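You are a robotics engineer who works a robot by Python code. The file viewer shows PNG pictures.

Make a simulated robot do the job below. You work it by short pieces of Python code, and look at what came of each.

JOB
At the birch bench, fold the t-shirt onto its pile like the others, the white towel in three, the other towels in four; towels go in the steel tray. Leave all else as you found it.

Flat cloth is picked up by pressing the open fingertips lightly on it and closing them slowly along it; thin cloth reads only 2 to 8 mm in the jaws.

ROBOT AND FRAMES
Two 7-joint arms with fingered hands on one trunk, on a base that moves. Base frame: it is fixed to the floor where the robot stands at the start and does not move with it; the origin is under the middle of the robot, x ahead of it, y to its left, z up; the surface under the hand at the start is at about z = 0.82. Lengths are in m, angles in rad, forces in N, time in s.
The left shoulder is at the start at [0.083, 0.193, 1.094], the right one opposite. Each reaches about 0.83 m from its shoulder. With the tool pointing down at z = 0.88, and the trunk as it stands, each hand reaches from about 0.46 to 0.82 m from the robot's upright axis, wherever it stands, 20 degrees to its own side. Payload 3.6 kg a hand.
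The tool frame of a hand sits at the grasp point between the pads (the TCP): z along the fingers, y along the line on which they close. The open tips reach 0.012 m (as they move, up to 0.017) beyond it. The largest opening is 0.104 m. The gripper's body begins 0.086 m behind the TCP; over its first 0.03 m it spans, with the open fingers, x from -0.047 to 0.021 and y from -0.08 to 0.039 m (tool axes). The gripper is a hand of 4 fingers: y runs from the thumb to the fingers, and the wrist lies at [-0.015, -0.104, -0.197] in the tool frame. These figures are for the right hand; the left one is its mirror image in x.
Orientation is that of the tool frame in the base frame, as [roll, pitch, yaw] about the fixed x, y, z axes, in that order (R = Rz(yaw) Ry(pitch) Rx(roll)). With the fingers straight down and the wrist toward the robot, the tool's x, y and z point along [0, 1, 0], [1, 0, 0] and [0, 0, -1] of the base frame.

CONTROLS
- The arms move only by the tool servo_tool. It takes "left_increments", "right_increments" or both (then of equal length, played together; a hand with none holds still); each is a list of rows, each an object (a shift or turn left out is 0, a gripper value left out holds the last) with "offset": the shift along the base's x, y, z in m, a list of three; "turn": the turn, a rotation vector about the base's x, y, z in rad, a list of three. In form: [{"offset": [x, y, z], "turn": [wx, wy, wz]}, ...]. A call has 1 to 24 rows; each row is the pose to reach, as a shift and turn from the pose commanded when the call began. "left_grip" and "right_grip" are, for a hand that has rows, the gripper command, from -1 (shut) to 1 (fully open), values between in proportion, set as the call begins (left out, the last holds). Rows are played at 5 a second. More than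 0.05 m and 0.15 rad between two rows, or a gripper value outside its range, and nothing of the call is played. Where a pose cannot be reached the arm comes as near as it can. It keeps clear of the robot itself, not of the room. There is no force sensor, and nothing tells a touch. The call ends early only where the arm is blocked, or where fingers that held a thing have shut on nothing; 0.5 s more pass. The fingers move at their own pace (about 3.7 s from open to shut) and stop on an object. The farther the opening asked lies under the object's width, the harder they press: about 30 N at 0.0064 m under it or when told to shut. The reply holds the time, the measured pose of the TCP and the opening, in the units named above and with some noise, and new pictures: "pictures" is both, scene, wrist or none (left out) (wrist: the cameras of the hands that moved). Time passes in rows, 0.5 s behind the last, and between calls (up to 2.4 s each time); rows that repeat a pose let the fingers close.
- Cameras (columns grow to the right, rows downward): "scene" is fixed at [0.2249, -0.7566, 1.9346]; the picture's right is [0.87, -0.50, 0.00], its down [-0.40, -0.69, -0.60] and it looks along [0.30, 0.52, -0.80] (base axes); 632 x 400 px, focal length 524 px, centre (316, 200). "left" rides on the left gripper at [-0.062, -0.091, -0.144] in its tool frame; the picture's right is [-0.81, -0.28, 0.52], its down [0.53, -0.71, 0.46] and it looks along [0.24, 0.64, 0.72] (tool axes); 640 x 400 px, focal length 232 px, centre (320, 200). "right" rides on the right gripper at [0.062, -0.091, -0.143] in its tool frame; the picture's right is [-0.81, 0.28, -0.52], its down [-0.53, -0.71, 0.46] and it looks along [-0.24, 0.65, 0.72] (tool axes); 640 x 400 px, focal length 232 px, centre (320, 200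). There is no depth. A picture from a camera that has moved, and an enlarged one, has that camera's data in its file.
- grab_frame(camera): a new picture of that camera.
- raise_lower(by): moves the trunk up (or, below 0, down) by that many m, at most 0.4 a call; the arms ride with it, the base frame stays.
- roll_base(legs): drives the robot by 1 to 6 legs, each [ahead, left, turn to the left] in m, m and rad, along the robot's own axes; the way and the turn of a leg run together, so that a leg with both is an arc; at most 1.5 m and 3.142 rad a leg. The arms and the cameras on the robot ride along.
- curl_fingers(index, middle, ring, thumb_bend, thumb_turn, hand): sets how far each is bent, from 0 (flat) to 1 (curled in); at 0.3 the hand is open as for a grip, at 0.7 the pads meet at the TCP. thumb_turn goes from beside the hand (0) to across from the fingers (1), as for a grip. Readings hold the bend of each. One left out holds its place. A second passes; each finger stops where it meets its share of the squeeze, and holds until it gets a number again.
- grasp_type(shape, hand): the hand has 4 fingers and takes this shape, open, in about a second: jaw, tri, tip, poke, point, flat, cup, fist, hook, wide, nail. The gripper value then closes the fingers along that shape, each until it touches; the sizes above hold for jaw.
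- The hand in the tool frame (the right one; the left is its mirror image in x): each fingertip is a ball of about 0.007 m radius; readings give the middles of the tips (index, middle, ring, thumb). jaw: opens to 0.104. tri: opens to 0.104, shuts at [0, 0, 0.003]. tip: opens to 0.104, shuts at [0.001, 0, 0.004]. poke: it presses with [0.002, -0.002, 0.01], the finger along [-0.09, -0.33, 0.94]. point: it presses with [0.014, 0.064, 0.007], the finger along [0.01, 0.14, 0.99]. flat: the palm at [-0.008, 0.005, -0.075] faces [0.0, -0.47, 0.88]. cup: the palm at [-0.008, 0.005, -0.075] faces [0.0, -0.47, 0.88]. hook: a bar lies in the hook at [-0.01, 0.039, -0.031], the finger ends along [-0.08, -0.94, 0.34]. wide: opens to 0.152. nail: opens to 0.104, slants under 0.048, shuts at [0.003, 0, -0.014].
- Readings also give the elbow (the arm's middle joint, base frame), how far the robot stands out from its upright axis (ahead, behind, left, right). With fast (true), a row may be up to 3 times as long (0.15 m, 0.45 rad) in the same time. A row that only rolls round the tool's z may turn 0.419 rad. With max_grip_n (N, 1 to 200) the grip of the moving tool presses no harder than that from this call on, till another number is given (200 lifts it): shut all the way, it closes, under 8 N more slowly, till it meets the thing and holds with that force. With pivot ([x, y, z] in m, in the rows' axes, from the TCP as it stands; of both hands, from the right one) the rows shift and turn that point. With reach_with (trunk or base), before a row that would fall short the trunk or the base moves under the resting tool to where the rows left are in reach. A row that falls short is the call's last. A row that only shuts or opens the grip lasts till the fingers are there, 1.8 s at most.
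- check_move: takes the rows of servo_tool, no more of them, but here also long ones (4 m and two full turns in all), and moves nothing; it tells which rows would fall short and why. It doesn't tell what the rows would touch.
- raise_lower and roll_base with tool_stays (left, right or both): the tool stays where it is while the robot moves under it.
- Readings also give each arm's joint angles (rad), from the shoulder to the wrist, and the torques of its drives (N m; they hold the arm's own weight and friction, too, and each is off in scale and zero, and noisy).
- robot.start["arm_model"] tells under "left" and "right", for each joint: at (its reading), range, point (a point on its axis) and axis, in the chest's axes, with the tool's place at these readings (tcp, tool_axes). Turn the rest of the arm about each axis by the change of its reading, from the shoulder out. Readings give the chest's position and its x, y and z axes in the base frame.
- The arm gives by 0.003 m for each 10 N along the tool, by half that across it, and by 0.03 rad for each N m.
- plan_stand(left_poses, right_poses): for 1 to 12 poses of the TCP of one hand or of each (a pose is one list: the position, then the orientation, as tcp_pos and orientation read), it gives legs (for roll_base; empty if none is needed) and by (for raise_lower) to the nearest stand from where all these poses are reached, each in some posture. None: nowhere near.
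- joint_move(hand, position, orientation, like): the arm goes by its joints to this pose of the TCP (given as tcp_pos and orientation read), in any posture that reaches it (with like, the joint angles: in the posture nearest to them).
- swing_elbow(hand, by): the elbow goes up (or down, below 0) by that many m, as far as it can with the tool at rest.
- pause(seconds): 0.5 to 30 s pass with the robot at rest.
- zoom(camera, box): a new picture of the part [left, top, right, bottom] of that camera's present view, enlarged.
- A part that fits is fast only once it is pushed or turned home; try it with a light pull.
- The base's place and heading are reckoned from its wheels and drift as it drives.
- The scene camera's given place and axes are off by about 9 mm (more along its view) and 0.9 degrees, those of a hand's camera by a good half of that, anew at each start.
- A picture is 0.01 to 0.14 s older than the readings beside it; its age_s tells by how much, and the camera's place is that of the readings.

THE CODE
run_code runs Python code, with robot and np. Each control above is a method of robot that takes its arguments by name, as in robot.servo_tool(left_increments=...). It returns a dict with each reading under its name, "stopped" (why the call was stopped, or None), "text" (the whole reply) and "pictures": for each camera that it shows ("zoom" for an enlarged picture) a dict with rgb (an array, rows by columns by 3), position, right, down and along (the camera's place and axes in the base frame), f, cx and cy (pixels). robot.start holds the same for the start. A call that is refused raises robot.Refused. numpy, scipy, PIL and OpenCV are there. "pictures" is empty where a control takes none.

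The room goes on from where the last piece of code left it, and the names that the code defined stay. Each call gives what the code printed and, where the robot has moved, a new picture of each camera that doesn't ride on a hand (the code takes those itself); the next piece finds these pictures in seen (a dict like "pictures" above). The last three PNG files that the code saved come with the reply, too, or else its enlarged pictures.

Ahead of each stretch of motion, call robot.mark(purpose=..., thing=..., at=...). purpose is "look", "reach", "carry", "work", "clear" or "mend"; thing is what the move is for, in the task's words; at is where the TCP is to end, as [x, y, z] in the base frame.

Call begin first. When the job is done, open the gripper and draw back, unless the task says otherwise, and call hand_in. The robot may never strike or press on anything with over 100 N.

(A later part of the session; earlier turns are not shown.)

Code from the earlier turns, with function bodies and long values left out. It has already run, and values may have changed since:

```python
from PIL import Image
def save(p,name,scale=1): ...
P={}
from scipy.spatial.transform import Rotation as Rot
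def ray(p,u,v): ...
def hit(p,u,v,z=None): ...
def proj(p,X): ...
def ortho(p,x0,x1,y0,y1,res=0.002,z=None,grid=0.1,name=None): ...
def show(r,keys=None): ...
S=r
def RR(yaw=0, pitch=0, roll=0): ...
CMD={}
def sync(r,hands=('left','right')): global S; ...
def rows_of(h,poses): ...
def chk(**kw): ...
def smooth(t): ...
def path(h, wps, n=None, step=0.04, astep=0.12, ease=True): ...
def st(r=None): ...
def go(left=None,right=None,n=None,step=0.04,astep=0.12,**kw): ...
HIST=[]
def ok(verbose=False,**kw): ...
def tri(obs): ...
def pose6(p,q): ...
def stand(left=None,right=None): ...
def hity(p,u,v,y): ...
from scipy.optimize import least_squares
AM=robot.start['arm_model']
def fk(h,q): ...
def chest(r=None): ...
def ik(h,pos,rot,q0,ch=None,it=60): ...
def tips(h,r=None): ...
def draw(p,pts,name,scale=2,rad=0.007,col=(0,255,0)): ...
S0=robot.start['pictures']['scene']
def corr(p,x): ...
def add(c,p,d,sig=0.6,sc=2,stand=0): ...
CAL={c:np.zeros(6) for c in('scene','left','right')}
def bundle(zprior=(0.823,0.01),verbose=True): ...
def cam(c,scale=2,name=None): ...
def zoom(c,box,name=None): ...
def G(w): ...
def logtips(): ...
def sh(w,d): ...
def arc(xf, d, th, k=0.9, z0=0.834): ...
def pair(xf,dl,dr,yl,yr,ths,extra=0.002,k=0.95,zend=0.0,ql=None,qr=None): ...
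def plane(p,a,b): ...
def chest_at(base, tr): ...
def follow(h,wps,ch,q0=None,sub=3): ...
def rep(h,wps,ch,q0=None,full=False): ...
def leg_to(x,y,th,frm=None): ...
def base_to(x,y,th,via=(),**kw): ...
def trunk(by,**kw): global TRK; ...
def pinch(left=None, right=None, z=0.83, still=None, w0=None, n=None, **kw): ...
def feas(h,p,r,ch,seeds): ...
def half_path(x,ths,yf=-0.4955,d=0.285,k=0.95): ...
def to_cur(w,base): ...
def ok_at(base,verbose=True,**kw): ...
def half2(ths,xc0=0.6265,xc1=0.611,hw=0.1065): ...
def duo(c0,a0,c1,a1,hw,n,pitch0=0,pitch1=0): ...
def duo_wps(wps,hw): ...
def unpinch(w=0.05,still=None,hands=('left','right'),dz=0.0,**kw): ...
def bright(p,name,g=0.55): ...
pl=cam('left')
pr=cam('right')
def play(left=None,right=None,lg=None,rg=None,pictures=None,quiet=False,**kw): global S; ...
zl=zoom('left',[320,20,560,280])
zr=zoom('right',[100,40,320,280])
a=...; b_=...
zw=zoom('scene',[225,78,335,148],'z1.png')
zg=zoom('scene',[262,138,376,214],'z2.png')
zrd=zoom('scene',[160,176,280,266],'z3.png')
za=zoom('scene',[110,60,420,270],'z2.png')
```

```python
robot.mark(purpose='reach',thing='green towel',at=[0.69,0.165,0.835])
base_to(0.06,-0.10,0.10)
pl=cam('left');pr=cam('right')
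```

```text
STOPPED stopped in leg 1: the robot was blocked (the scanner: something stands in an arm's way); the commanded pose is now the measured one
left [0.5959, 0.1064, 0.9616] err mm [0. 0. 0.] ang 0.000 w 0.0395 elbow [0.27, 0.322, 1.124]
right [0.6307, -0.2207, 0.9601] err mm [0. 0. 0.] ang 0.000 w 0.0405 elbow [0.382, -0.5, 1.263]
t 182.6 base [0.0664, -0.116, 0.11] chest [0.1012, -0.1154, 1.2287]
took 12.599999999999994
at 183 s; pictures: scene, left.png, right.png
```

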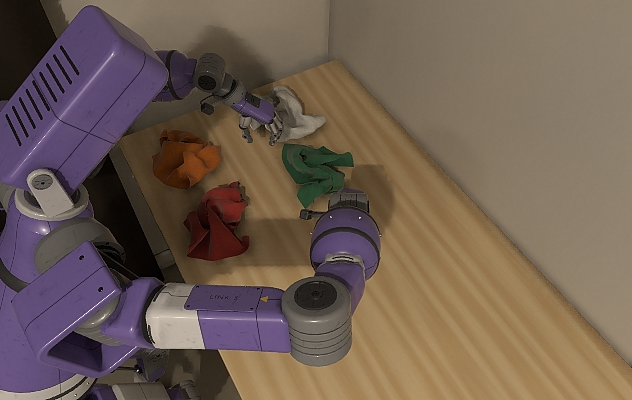

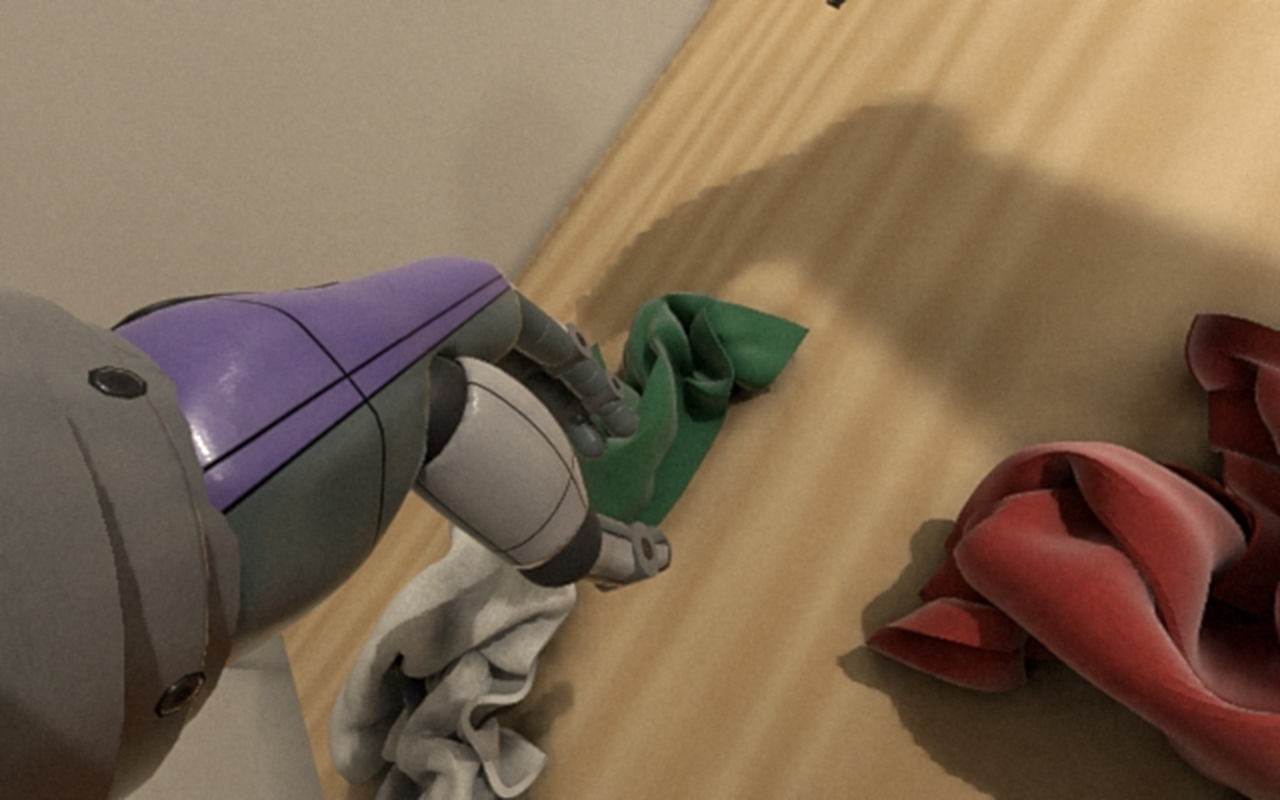

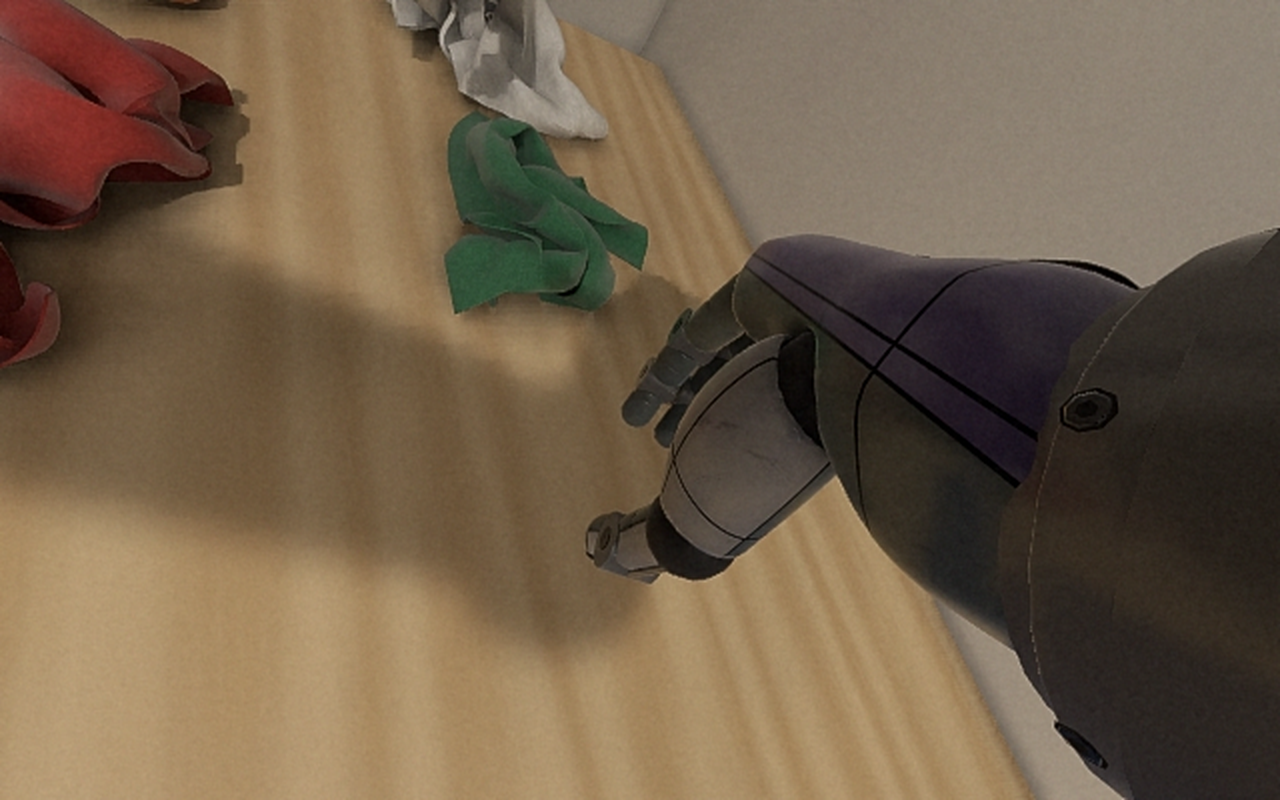

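```python
ZT=0.8210
XF=np.zeros(3) # world(scene) -> robot frame: tx,ty,theta
def w2r(p):
    Rz=Rot.from_euler('z',XF[2]); q=dict(p)
    q['position']=Rz.apply(np.array(p['position']))+[XF[0],XF[1],0]
    for k in('right','down','along'): q[k]=Rz.apply(np.array(p[k]))
    return q
def fix(raw,c):
    p=corr(raw,CAL[c])
    if c=='scene': p=w2r(p)
    p['raw']=raw; return p
def cam(c,scale=2,name=None):
    p=fix(robot.grab_frame(camera=c)['pictures'][c],c); P[c]=p; HIST.append((c,S['time_s'],p))
    if scale: save(p,name or c+'.png',scale)
    return p
def zoom(c,box,name=None):
    p=fix(robot.zoom(camera=c,box=[int(round(b)) for b in box])['pictures']['zoom'],c)
    if name: save(p,name,2)
    return p
def wpt(p,u,v,z=None): return hit(corr(p['raw'] if 'raw' in p else p,CAL['scene']),u/2,v/2,z)
def register(pairs,edges=()):
    # pairs: (world xyz, cam, u2, v2); edges: (world point, world dir, cam,u2,v2)
    global XF
    def res(x):
        Rz=Rot.from_euler('z',x[2]); r=[]
        for W_,p,u,v in pairs:
            Y=Rz.apply(W_)+[x[0],x[1],0]; uv,a=proj(p,Y); r+=list(uv-[u/2,v/2])
        for W_,D,p,u,v in edges:
            uv,_=proj(p,Rz.apply(np.array([W_,W_+0.2*D]))+[x[0],x[1],0]); t=uv[1]-uv[0]; t/=np.linalg.norm(t)
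            r.append(t[0]*(v/2-uv[0][1])-t[1]*(u/2-uv[0][0]))
        return np.array(r+[(x[2]-XF[2])/0.02])
    s=least_squares(res,XF,x_scale=0.01); XF=s.x; print('XF',XF.round(4),s.fun.round(1))
Bw=wpt(zg,490,754,0.823);Cw=wpt(zg,999,305,0.823);Aw=wpt(zg,268,58,0.822); CORN=wpt(S0,676,119,0.8205)
print(Aw,Bw,Cw,CORN)
register([(Bw,pr,456,313),(Bw,pl,809,330),(Cw,pr,642,270),(CORN,pr,660,66)])
def W2R(X): return Rot.from_euler('z',XF[2]).apply(X)+[XF[0],XF[1],0]
print(W2R(Aw),W2R(Bw),tri([(pl,809/2,330/2),(pr,456/2,313/2)]))
z1=zoom('right',[200,40,340,170],'z1.png');z2=zoom('left',[280,130,420,280],'z2.png')
ortho(fix(zg['raw'],'scene'),0.58,0.86,-0.12,0.24,0.0004,grid=0.02,z=0.823,name='o1.png');
```

```text
[0.68986473 0.18895571 0.822     ] [ 0.62342898 -0.04945748  0.823     ] [0.81506793 0.0107549  0.823     ] [1.03163157 0.4397831  0.8205    ]
XF [ 0.0099  0.0109 -0.0224] [-0.8 -0.1 -0.7 -0.9  0.1 -0.1  0.2 -0.6 -1.1]
[0.70377728 0.18433285 0.822     ] [ 0.63202694 -0.05253514  0.823     ] (array([ 0.6324, -0.0522,  0.8218]), [array([-0.8, -0.2]), array([-0.8,  0.2])])
at 183 s; pictures: z1.png, z2.png, o1.png
```

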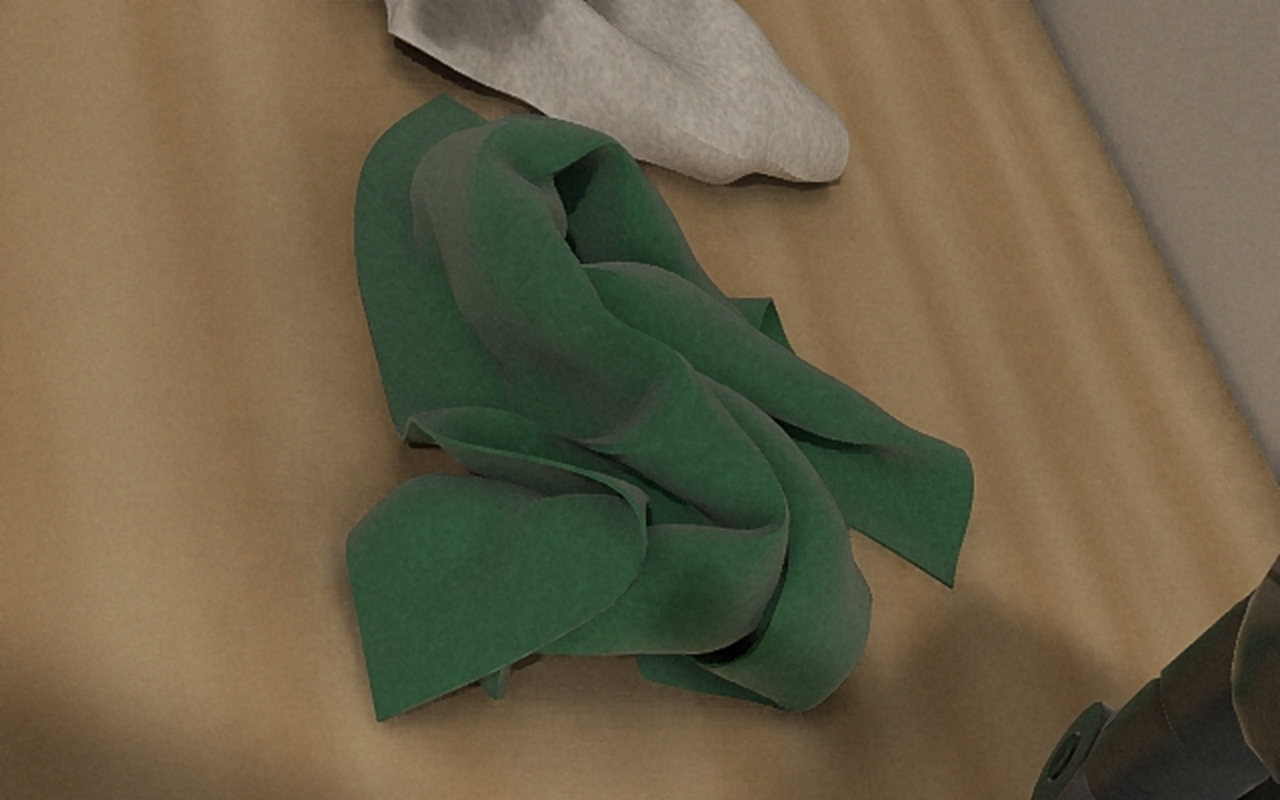

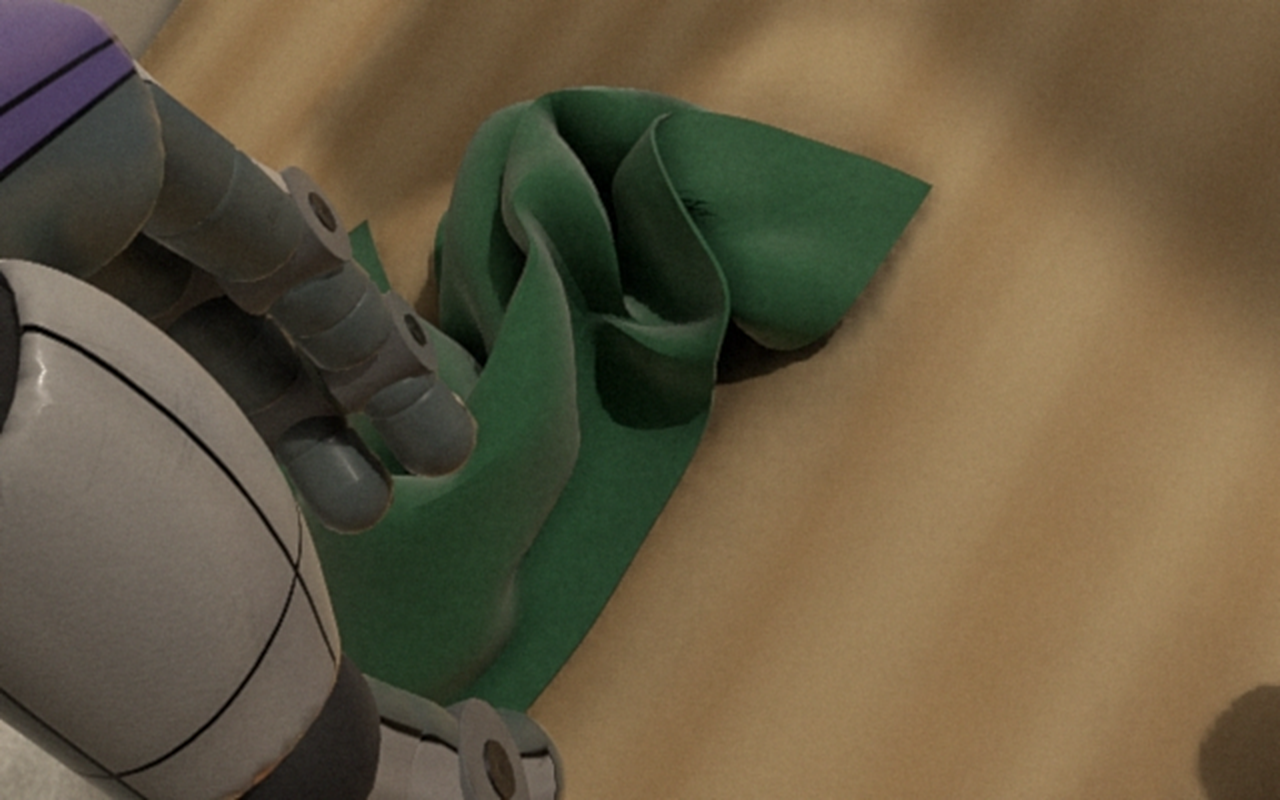

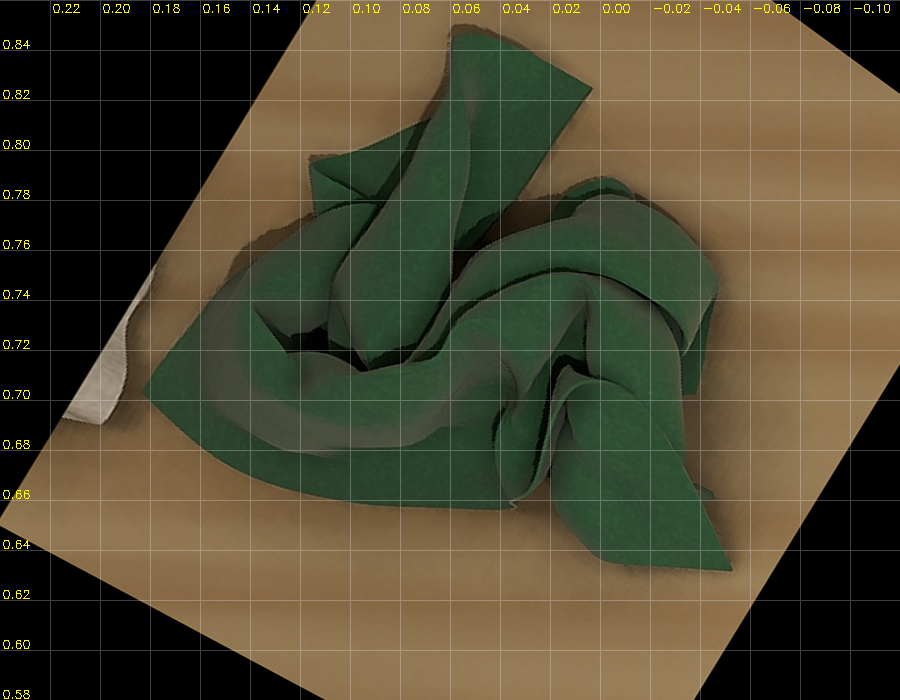

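```python
sc=[h for h in HIST if h[0]=='scene'][-1][2]
for uv in[(163,280),(150,300),(125,297),(105,322),(80,316),(60,338),(35,338),(5,366)]: print(uv,hit(fix(S0,'scene'),*uv,0.05).round(3))
ch=chest()
rep('left',[(CMD['left'][0],CMD['left'][1]),([0.66,0.24,0.97],RR(0)),([0.7075,0.162,0.86],RR(5))],ch,full=True)
rep('right',[(CMD['right'][0],CMD['right'][1]),([0.64,-0.06,0.9],RR(-60)),([0.642,-0.038,0.83],RR(-80)),([0.63,-0.07,0.87],RR(-10))],ch,full=True)
print(ok(True,left=[([0.66,0.24,0.97],RR(0))]*3,right=[([0.64,-0.06,0.9],RR(-60)),([0.642,-0.038,0.86],RR(-80)),([0.642,-0.038,0.83],RR(-80))]))
```

```text
(163, 280) [0.247 0.433 0.05 ]
(150, 300) [0.169 0.377 0.05 ]
(125, 297) [0.09  0.441 0.05 ]
(105, 322) [-0.011  0.379  0.05 ]
(80, 316) [-0.085  0.454  0.05 ]
(60, 338) [-0.175  0.405  0.05 ]
(35, 338) [-0.254  0.454  0.05 ]
(5, 366) [-0.373  0.403  0.05 ]
    [0.6  0.11 0.96] 0.000 [ 1.45  0.88 -1.04  1.72  1.25 -1.08  0.01] [0.27 0.32 1.12]
    [0.66 0.24 0.97] 0.000 [ 1.51  0.87 -1.01  1.42  1.03 -1.1   0.37] [0.28 0.32 1.14]
    [0.71 0.16 0.86] 0.000 [ 1.43  0.56 -1.11  1.14  0.76 -0.94  0.58] [0.33 0.25 1.09]
    [ 0.63 -0.22  0.96] 0.000 [ 2.19  0.88 -2.07  1.72 -1.57  0.58 -3.  ] [ 0.38 -0.5   1.25]
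    [ 0.64 -0.06  0.9 ] 0.000 [ 1.86 -0.08 -1.85  0.97 -2.02  1.69 -0.88] [ 0.44 -0.22  1.18]
    [ 0.64 -0.04  0.83] 0.019 [ 1.61 -0.4  -1.57  0.25 -2.32  1.64 -0.9 ] [ 0.38 -0.13  1.12]
    [ 0.63 -0.07  0.87] 0.000 [ 1.74  0.29 -1.75  1.51 -2.45  1.36 -1.43] [ 0.44 -0.33  1.14]
right hand would fall short: row 2, 3 (row 2: joint 2 at its end (1 is at the shoulder); short by 0.011 m and 0.087 rad; the last pose is in reach with the trunk moved by -0.05 m; with reach_with the robot looks for a place from which the rows are in reach)
False
at 183 s; pictures: scene
```

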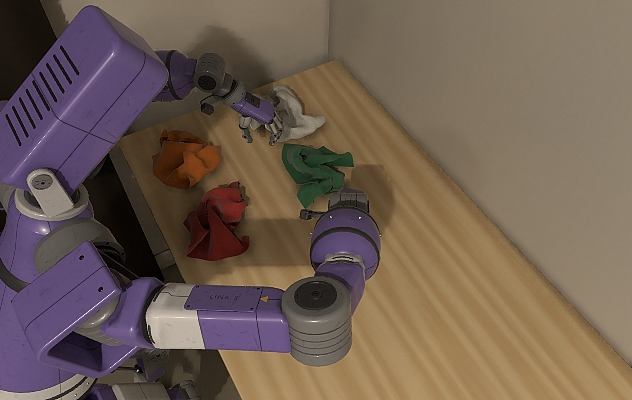

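```python
z1b=zoom('right',[205,115,311,181]);bright(z1b,'z1.png',0.6)
z2b=zoom('left',[330,135,436,201]);bright(z2b,'z2.png',0.6)
for yw in(60,90,110,-40,-55):
    print(yw,ok(True,right=[([0.635,-0.08,0.9],RR(yw)),([0.64,-0.038,0.86],RR(yw)),([0.64,-0.038,0.83],RR(yw))]))
```

```text
right hand would fall short: row 1, 2, 3 (row 1: joint 7 at its end (1 is at the shoulder); short by 0.062 m and 0.087 rad; another posture of the arm reaches the last pose; with reach_with the robot looks for a place from which the rows are in reach)
60 False
right hand would fall short: row 1, 2, 3 (row 1: joint 7 at its end (1 is at the shoulder); short by 0.15 m and 0.733 rad; another posture of the arm reaches the last pose; with reach_with the robot looks for a place from which the rows are in reach)
90 False
right hand would fall short: row 1, 2, 3 (row 1: joint 7 at its end (1 is at the shoulder); short by 0.152 m and 1.082 rad; the last pose is in reach with the trunk moved by -0.15 m; with reach_with the robot looks for a place from which the rows are in reach)
110 False
-40 True
-55 True
at 183 s; pictures: scene, z1.png, z2.png
```

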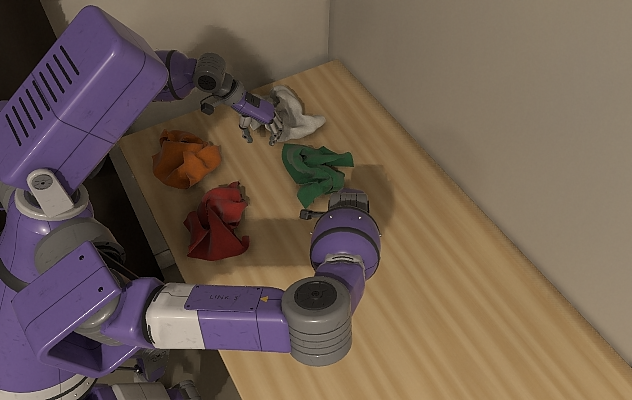

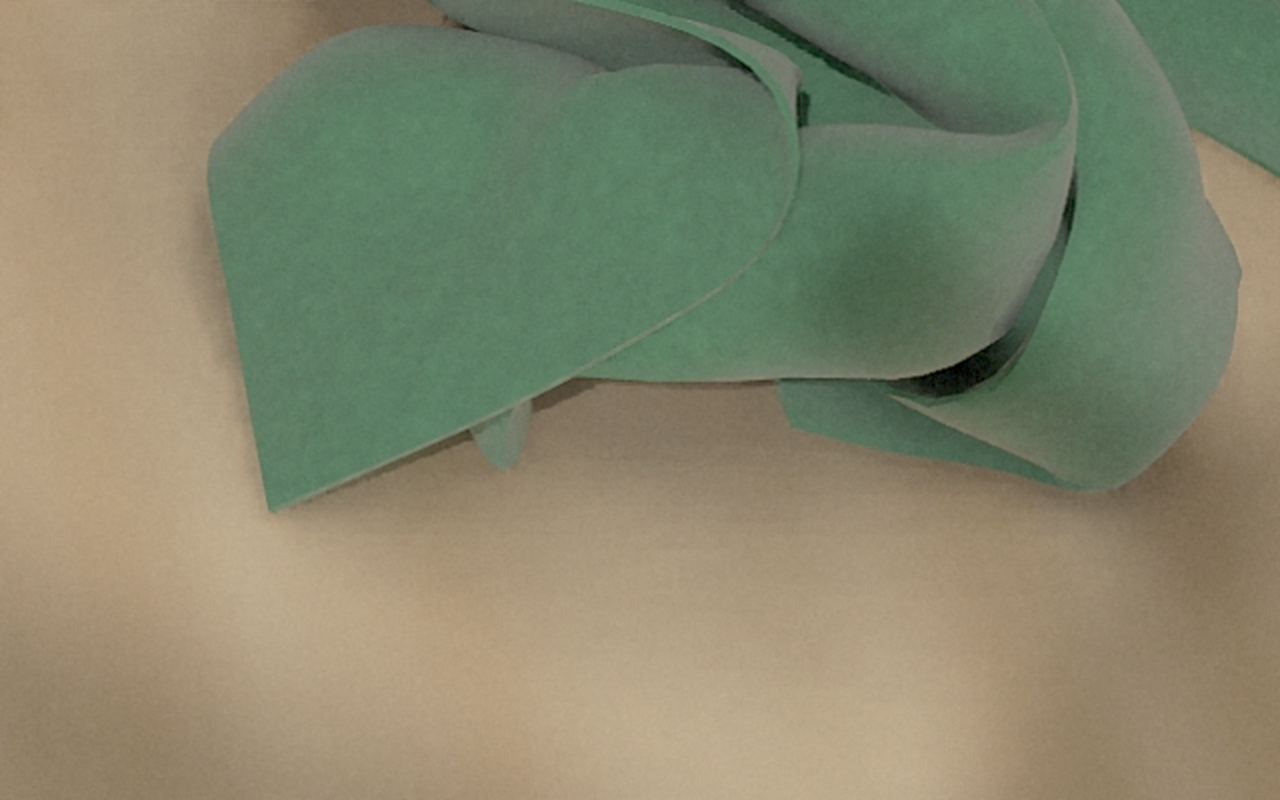

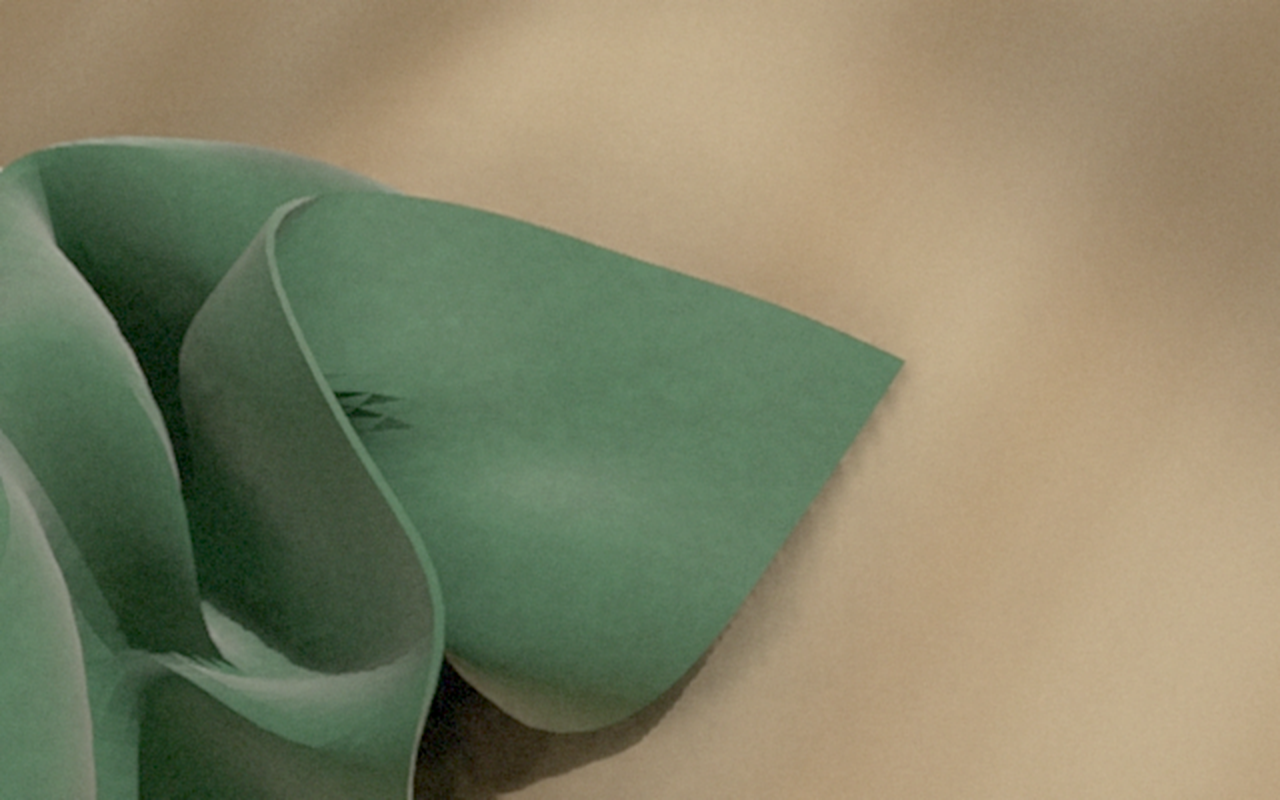

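```python
import inspect
st()
pl=cam('left'); pr=cam('right')
```

```text
left [0.5959, 0.1064, 0.9616] err mm [0. 0. 0.] ang 0.000 w 0.0395 elbow [0.27, 0.322, 1.124]
right [0.6307, -0.2207, 0.9601] err mm [0. 0. 0.] ang 0.000 w 0.0405 elbow [0.382, -0.5, 1.263]
t 182.6 base [0.0664, -0.116, 0.11] chest [0.1012, -0.1154, 1.2287]
at 183 s; pictures: left.png, right.png
```

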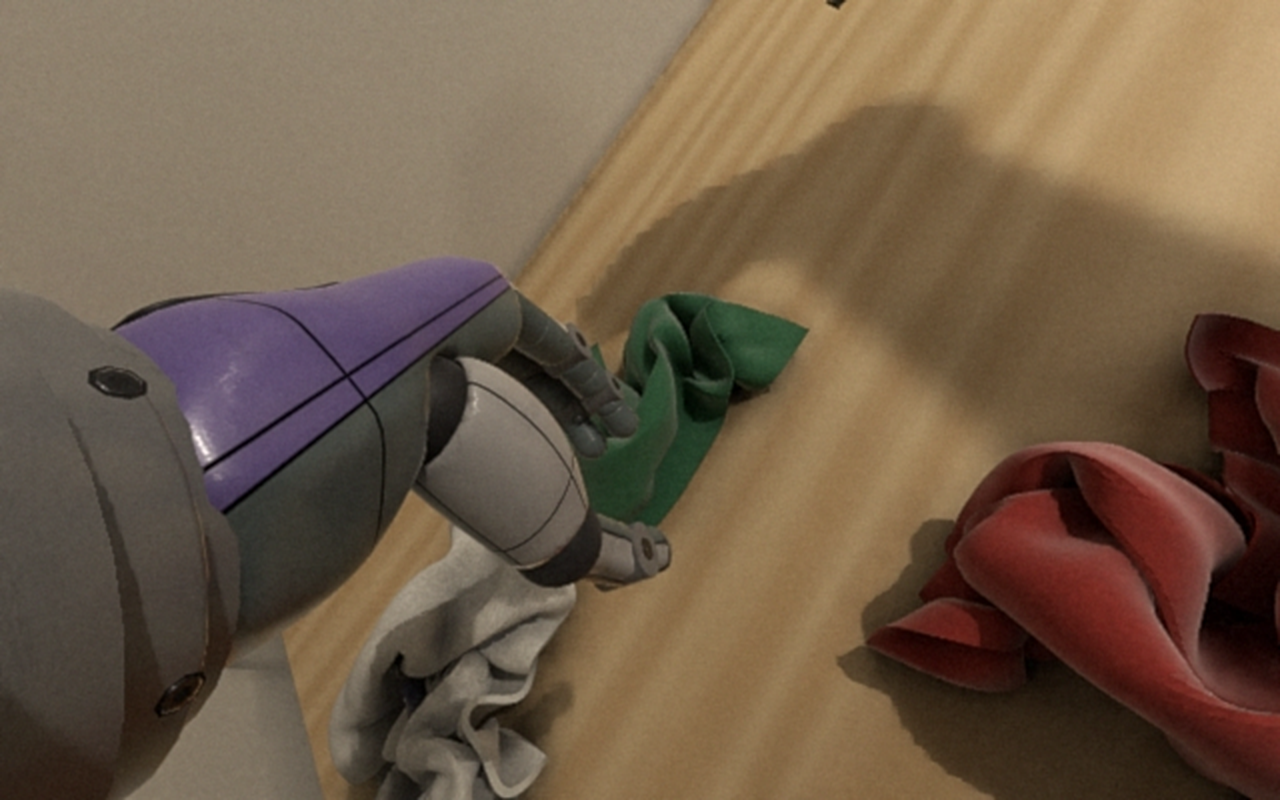

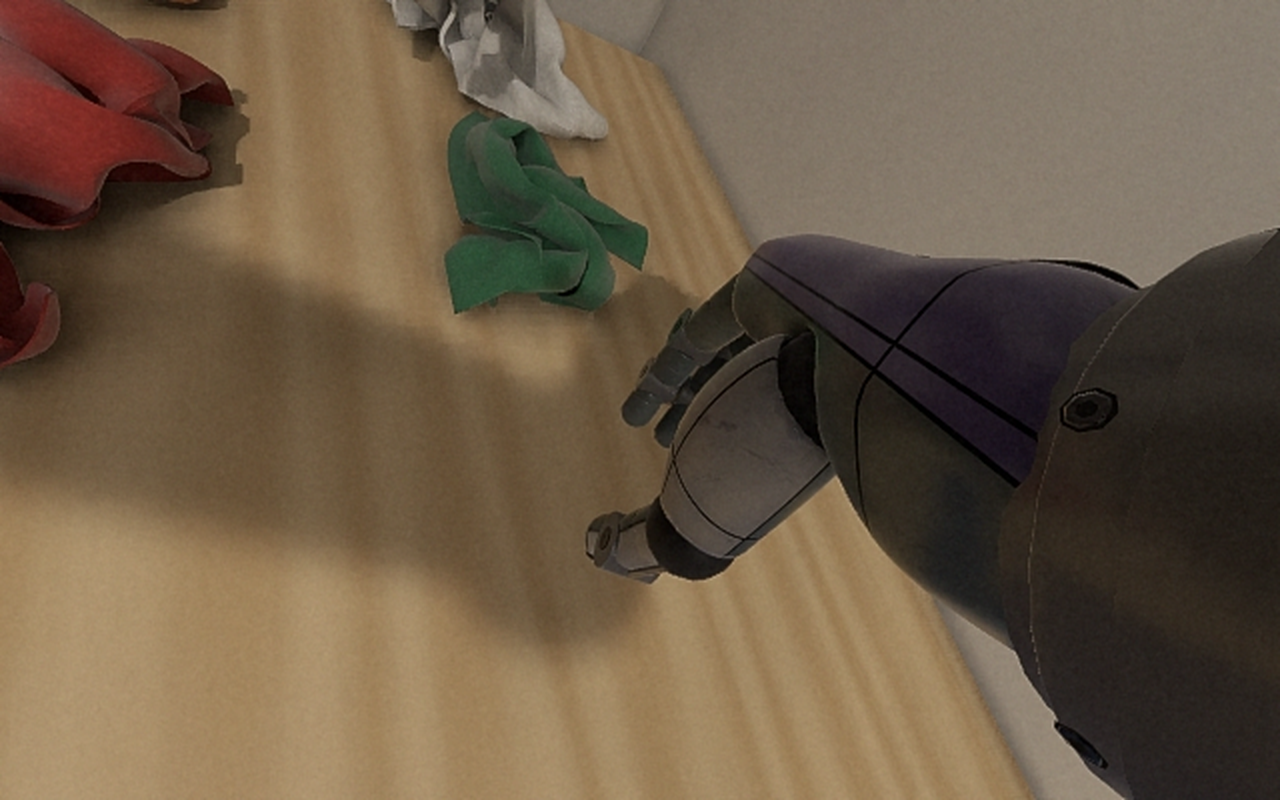

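```python
z1=zoom('right',[200,40,360,170],'z1.png')
z2=zoom('left',[270,130,430,280],'z2.png')
ps=cam('scene')
```

```text
at 183 s; pictures: z1.png, z2.png, scene.png
```

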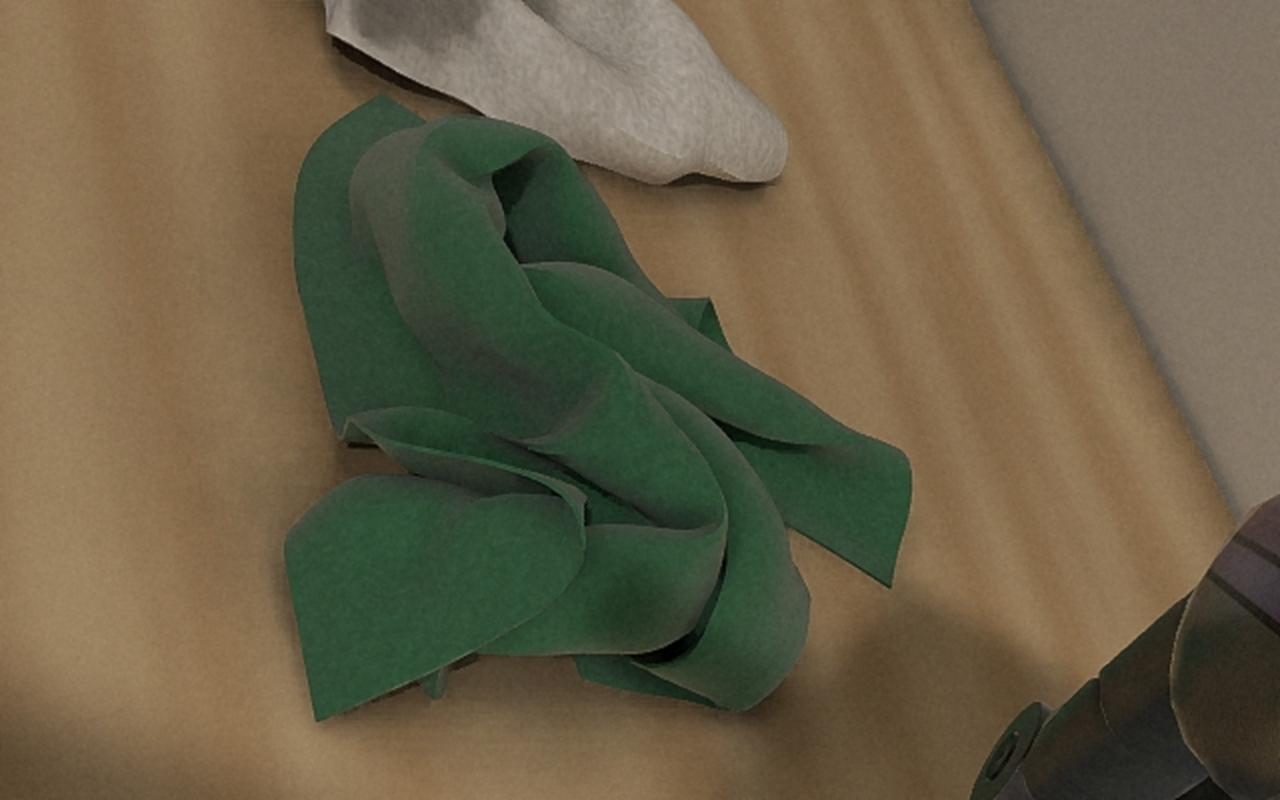

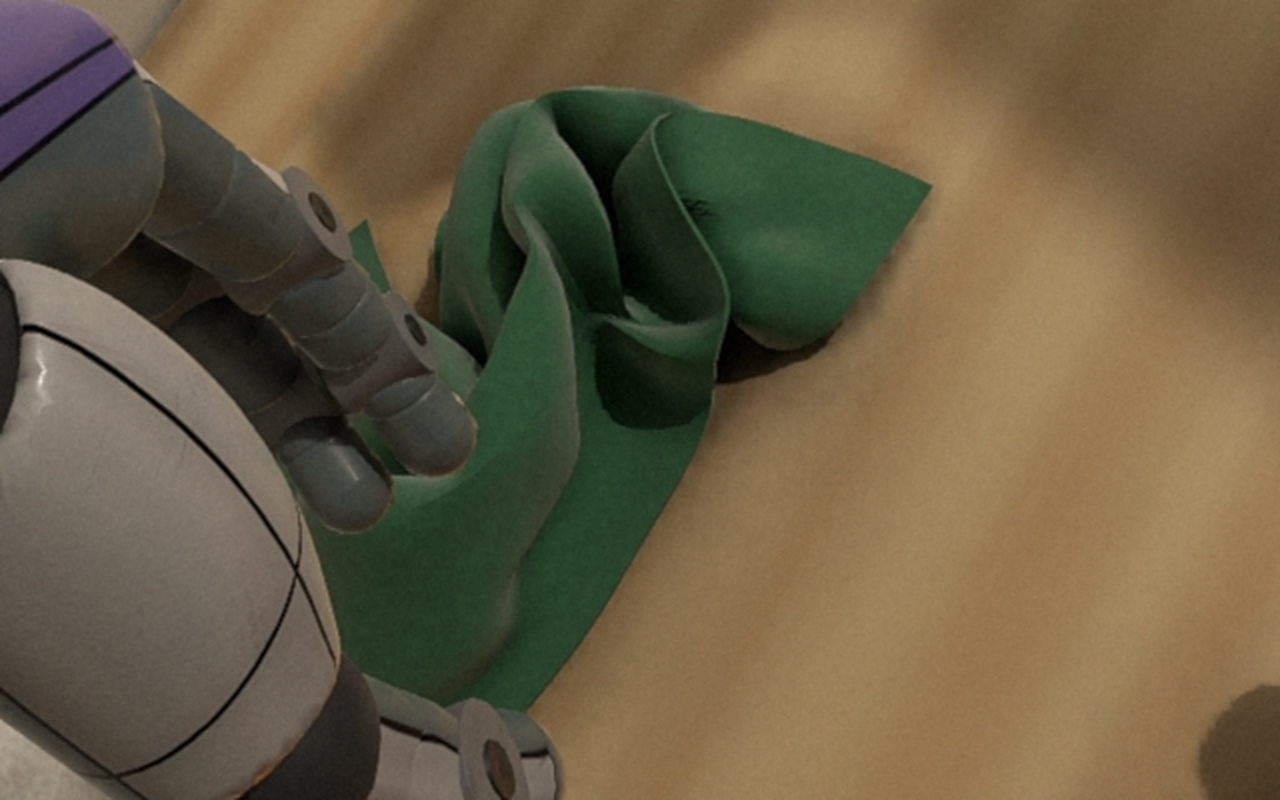

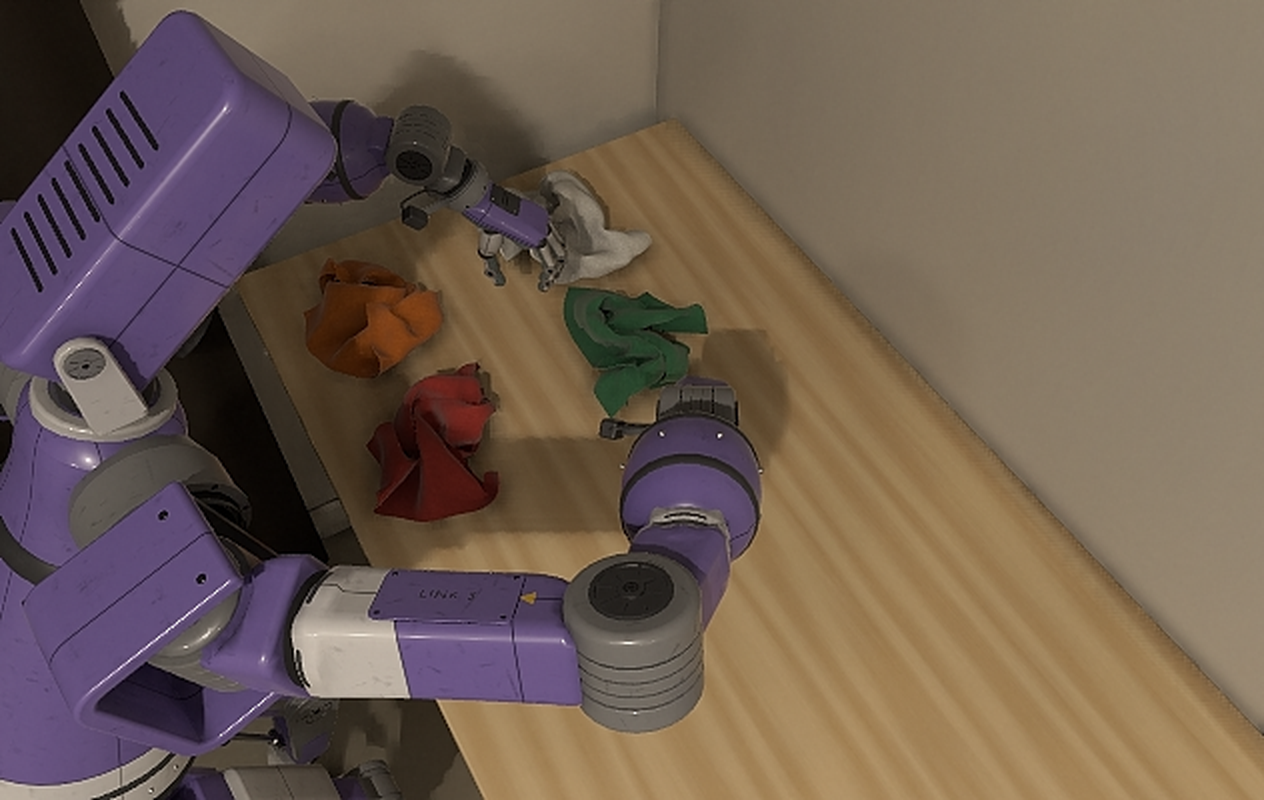

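```python
Lw=[((0.695,0.185,0.915),RR(-30))]
Rw=[((0.645,-0.12,0.93),RR(-10)),((0.642,-0.041,0.875),RR(-52))]
n=16
L=path('left',Lw,8); L=L+[L[-1]]*(n-8); R=path('right',Rw,n)
print(ok(True,left=L,right=R))
print(rep('left',Lw,chest(),full=True)); print(rep('right',Rw,chest(),full=True))
for h,w in(('left',Lw[-1]),('right',Rw[-1])):
    sx=-1 if h=='left' else 1
    print(h,'cam',np.round(np.array(w[0])+w[1].apply([0.062*sx,-0.091,-0.144]),3),'wrist',np.round(np.array(w[0])+w[1].apply([-0.015*sx,-0.104,-0.197]),3))
print(S['right_joint angles'],S['left_joint angles'])
print(AM['right']['range'])
```

```text
True
    [0.7  0.18 0.92] 0.000 [ 1.52  0.64 -1.03  1.02  1.39 -0.99 -0.43] [0.32 0.27 1.12]
ok
    [ 0.64 -0.12  0.93] 0.000 [ 2.08  0.39 -2.01  1.65 -2.2   1.21 -1.37] [ 0.45 -0.37  1.24]
    [ 0.64 -0.04  0.88] 0.000 [ 1.84 -0.13 -1.93  0.93 -2.03  1.57 -0.96] [ 0.43 -0.21  1.17]
ok ok
left cam [0.585 0.177 1.059] wrist [0.612 0.25  1.112]
right cam [0.635 0.069 1.019] wrist [0.566 0.032 1.072]
[2.236, 0.86, -2.14, 1.723, -1.536, 0.539, -3.004] [1.45, 0.876, -1.038, 1.717, 1.253, -1.077, 0.012]
[[-1.15192, 2.96706], [-0.40143, 2.56563], [-2.56563, 2.56563], [0.03491, 2.51327], [-2.86234, 2.86234], [-2.00713, 2.00713], [-3.00197, 3.00197]]
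at 183 s; pictures: scene
```

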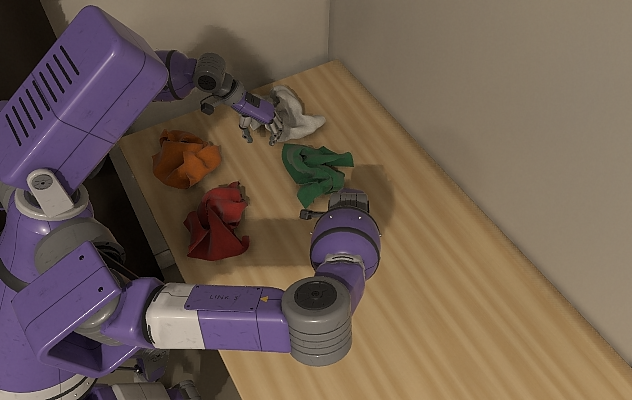

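```python
robot.mark(purpose='reach',thing='green towel',at=[0.642,-0.039,0.83])
r=play(left=L,right=R,lg=G(0.03),rg=G(0.026))
pl=cam('left'); pr=cam('right')
uv=proj(pr,[0.632,-0.052,0.825])[0]; print(uv)
z1=zoom('right',[uv[0]-70,uv[1]-45,uv[0]+70,uv[1]+45],'z1.png')
uv=proj(pl,[0.7035,0.17,0.825])[0]; print(uv)
z2=zoom('left',[uv[0]-70,uv[1]-45,uv[0]+70,uv[1]+45],'z2.png')
ps=cam('scene')
```

```text
left [0.6948, 0.1855, 0.9149] err mm [-0.2  0.5 -0.1] ang 0.003 w 0.029 elbow [0.323, 0.269, 1.117]
right [0.6413, -0.0411, 0.8746] err mm [-0.7 -0.1 -0.4] ang 0.008 w 0.0265 elbow [0.432, -0.209, 1.161]
t 186.3 base [0.0664, -0.1159, 0.11] chest [0.101, -0.1154, 1.2292]
[303.92332409 257.3924882 ]
[359.16844682 250.98591098]
at 186 s; pictures: scene, z1.png, z2.png, scene.png
```

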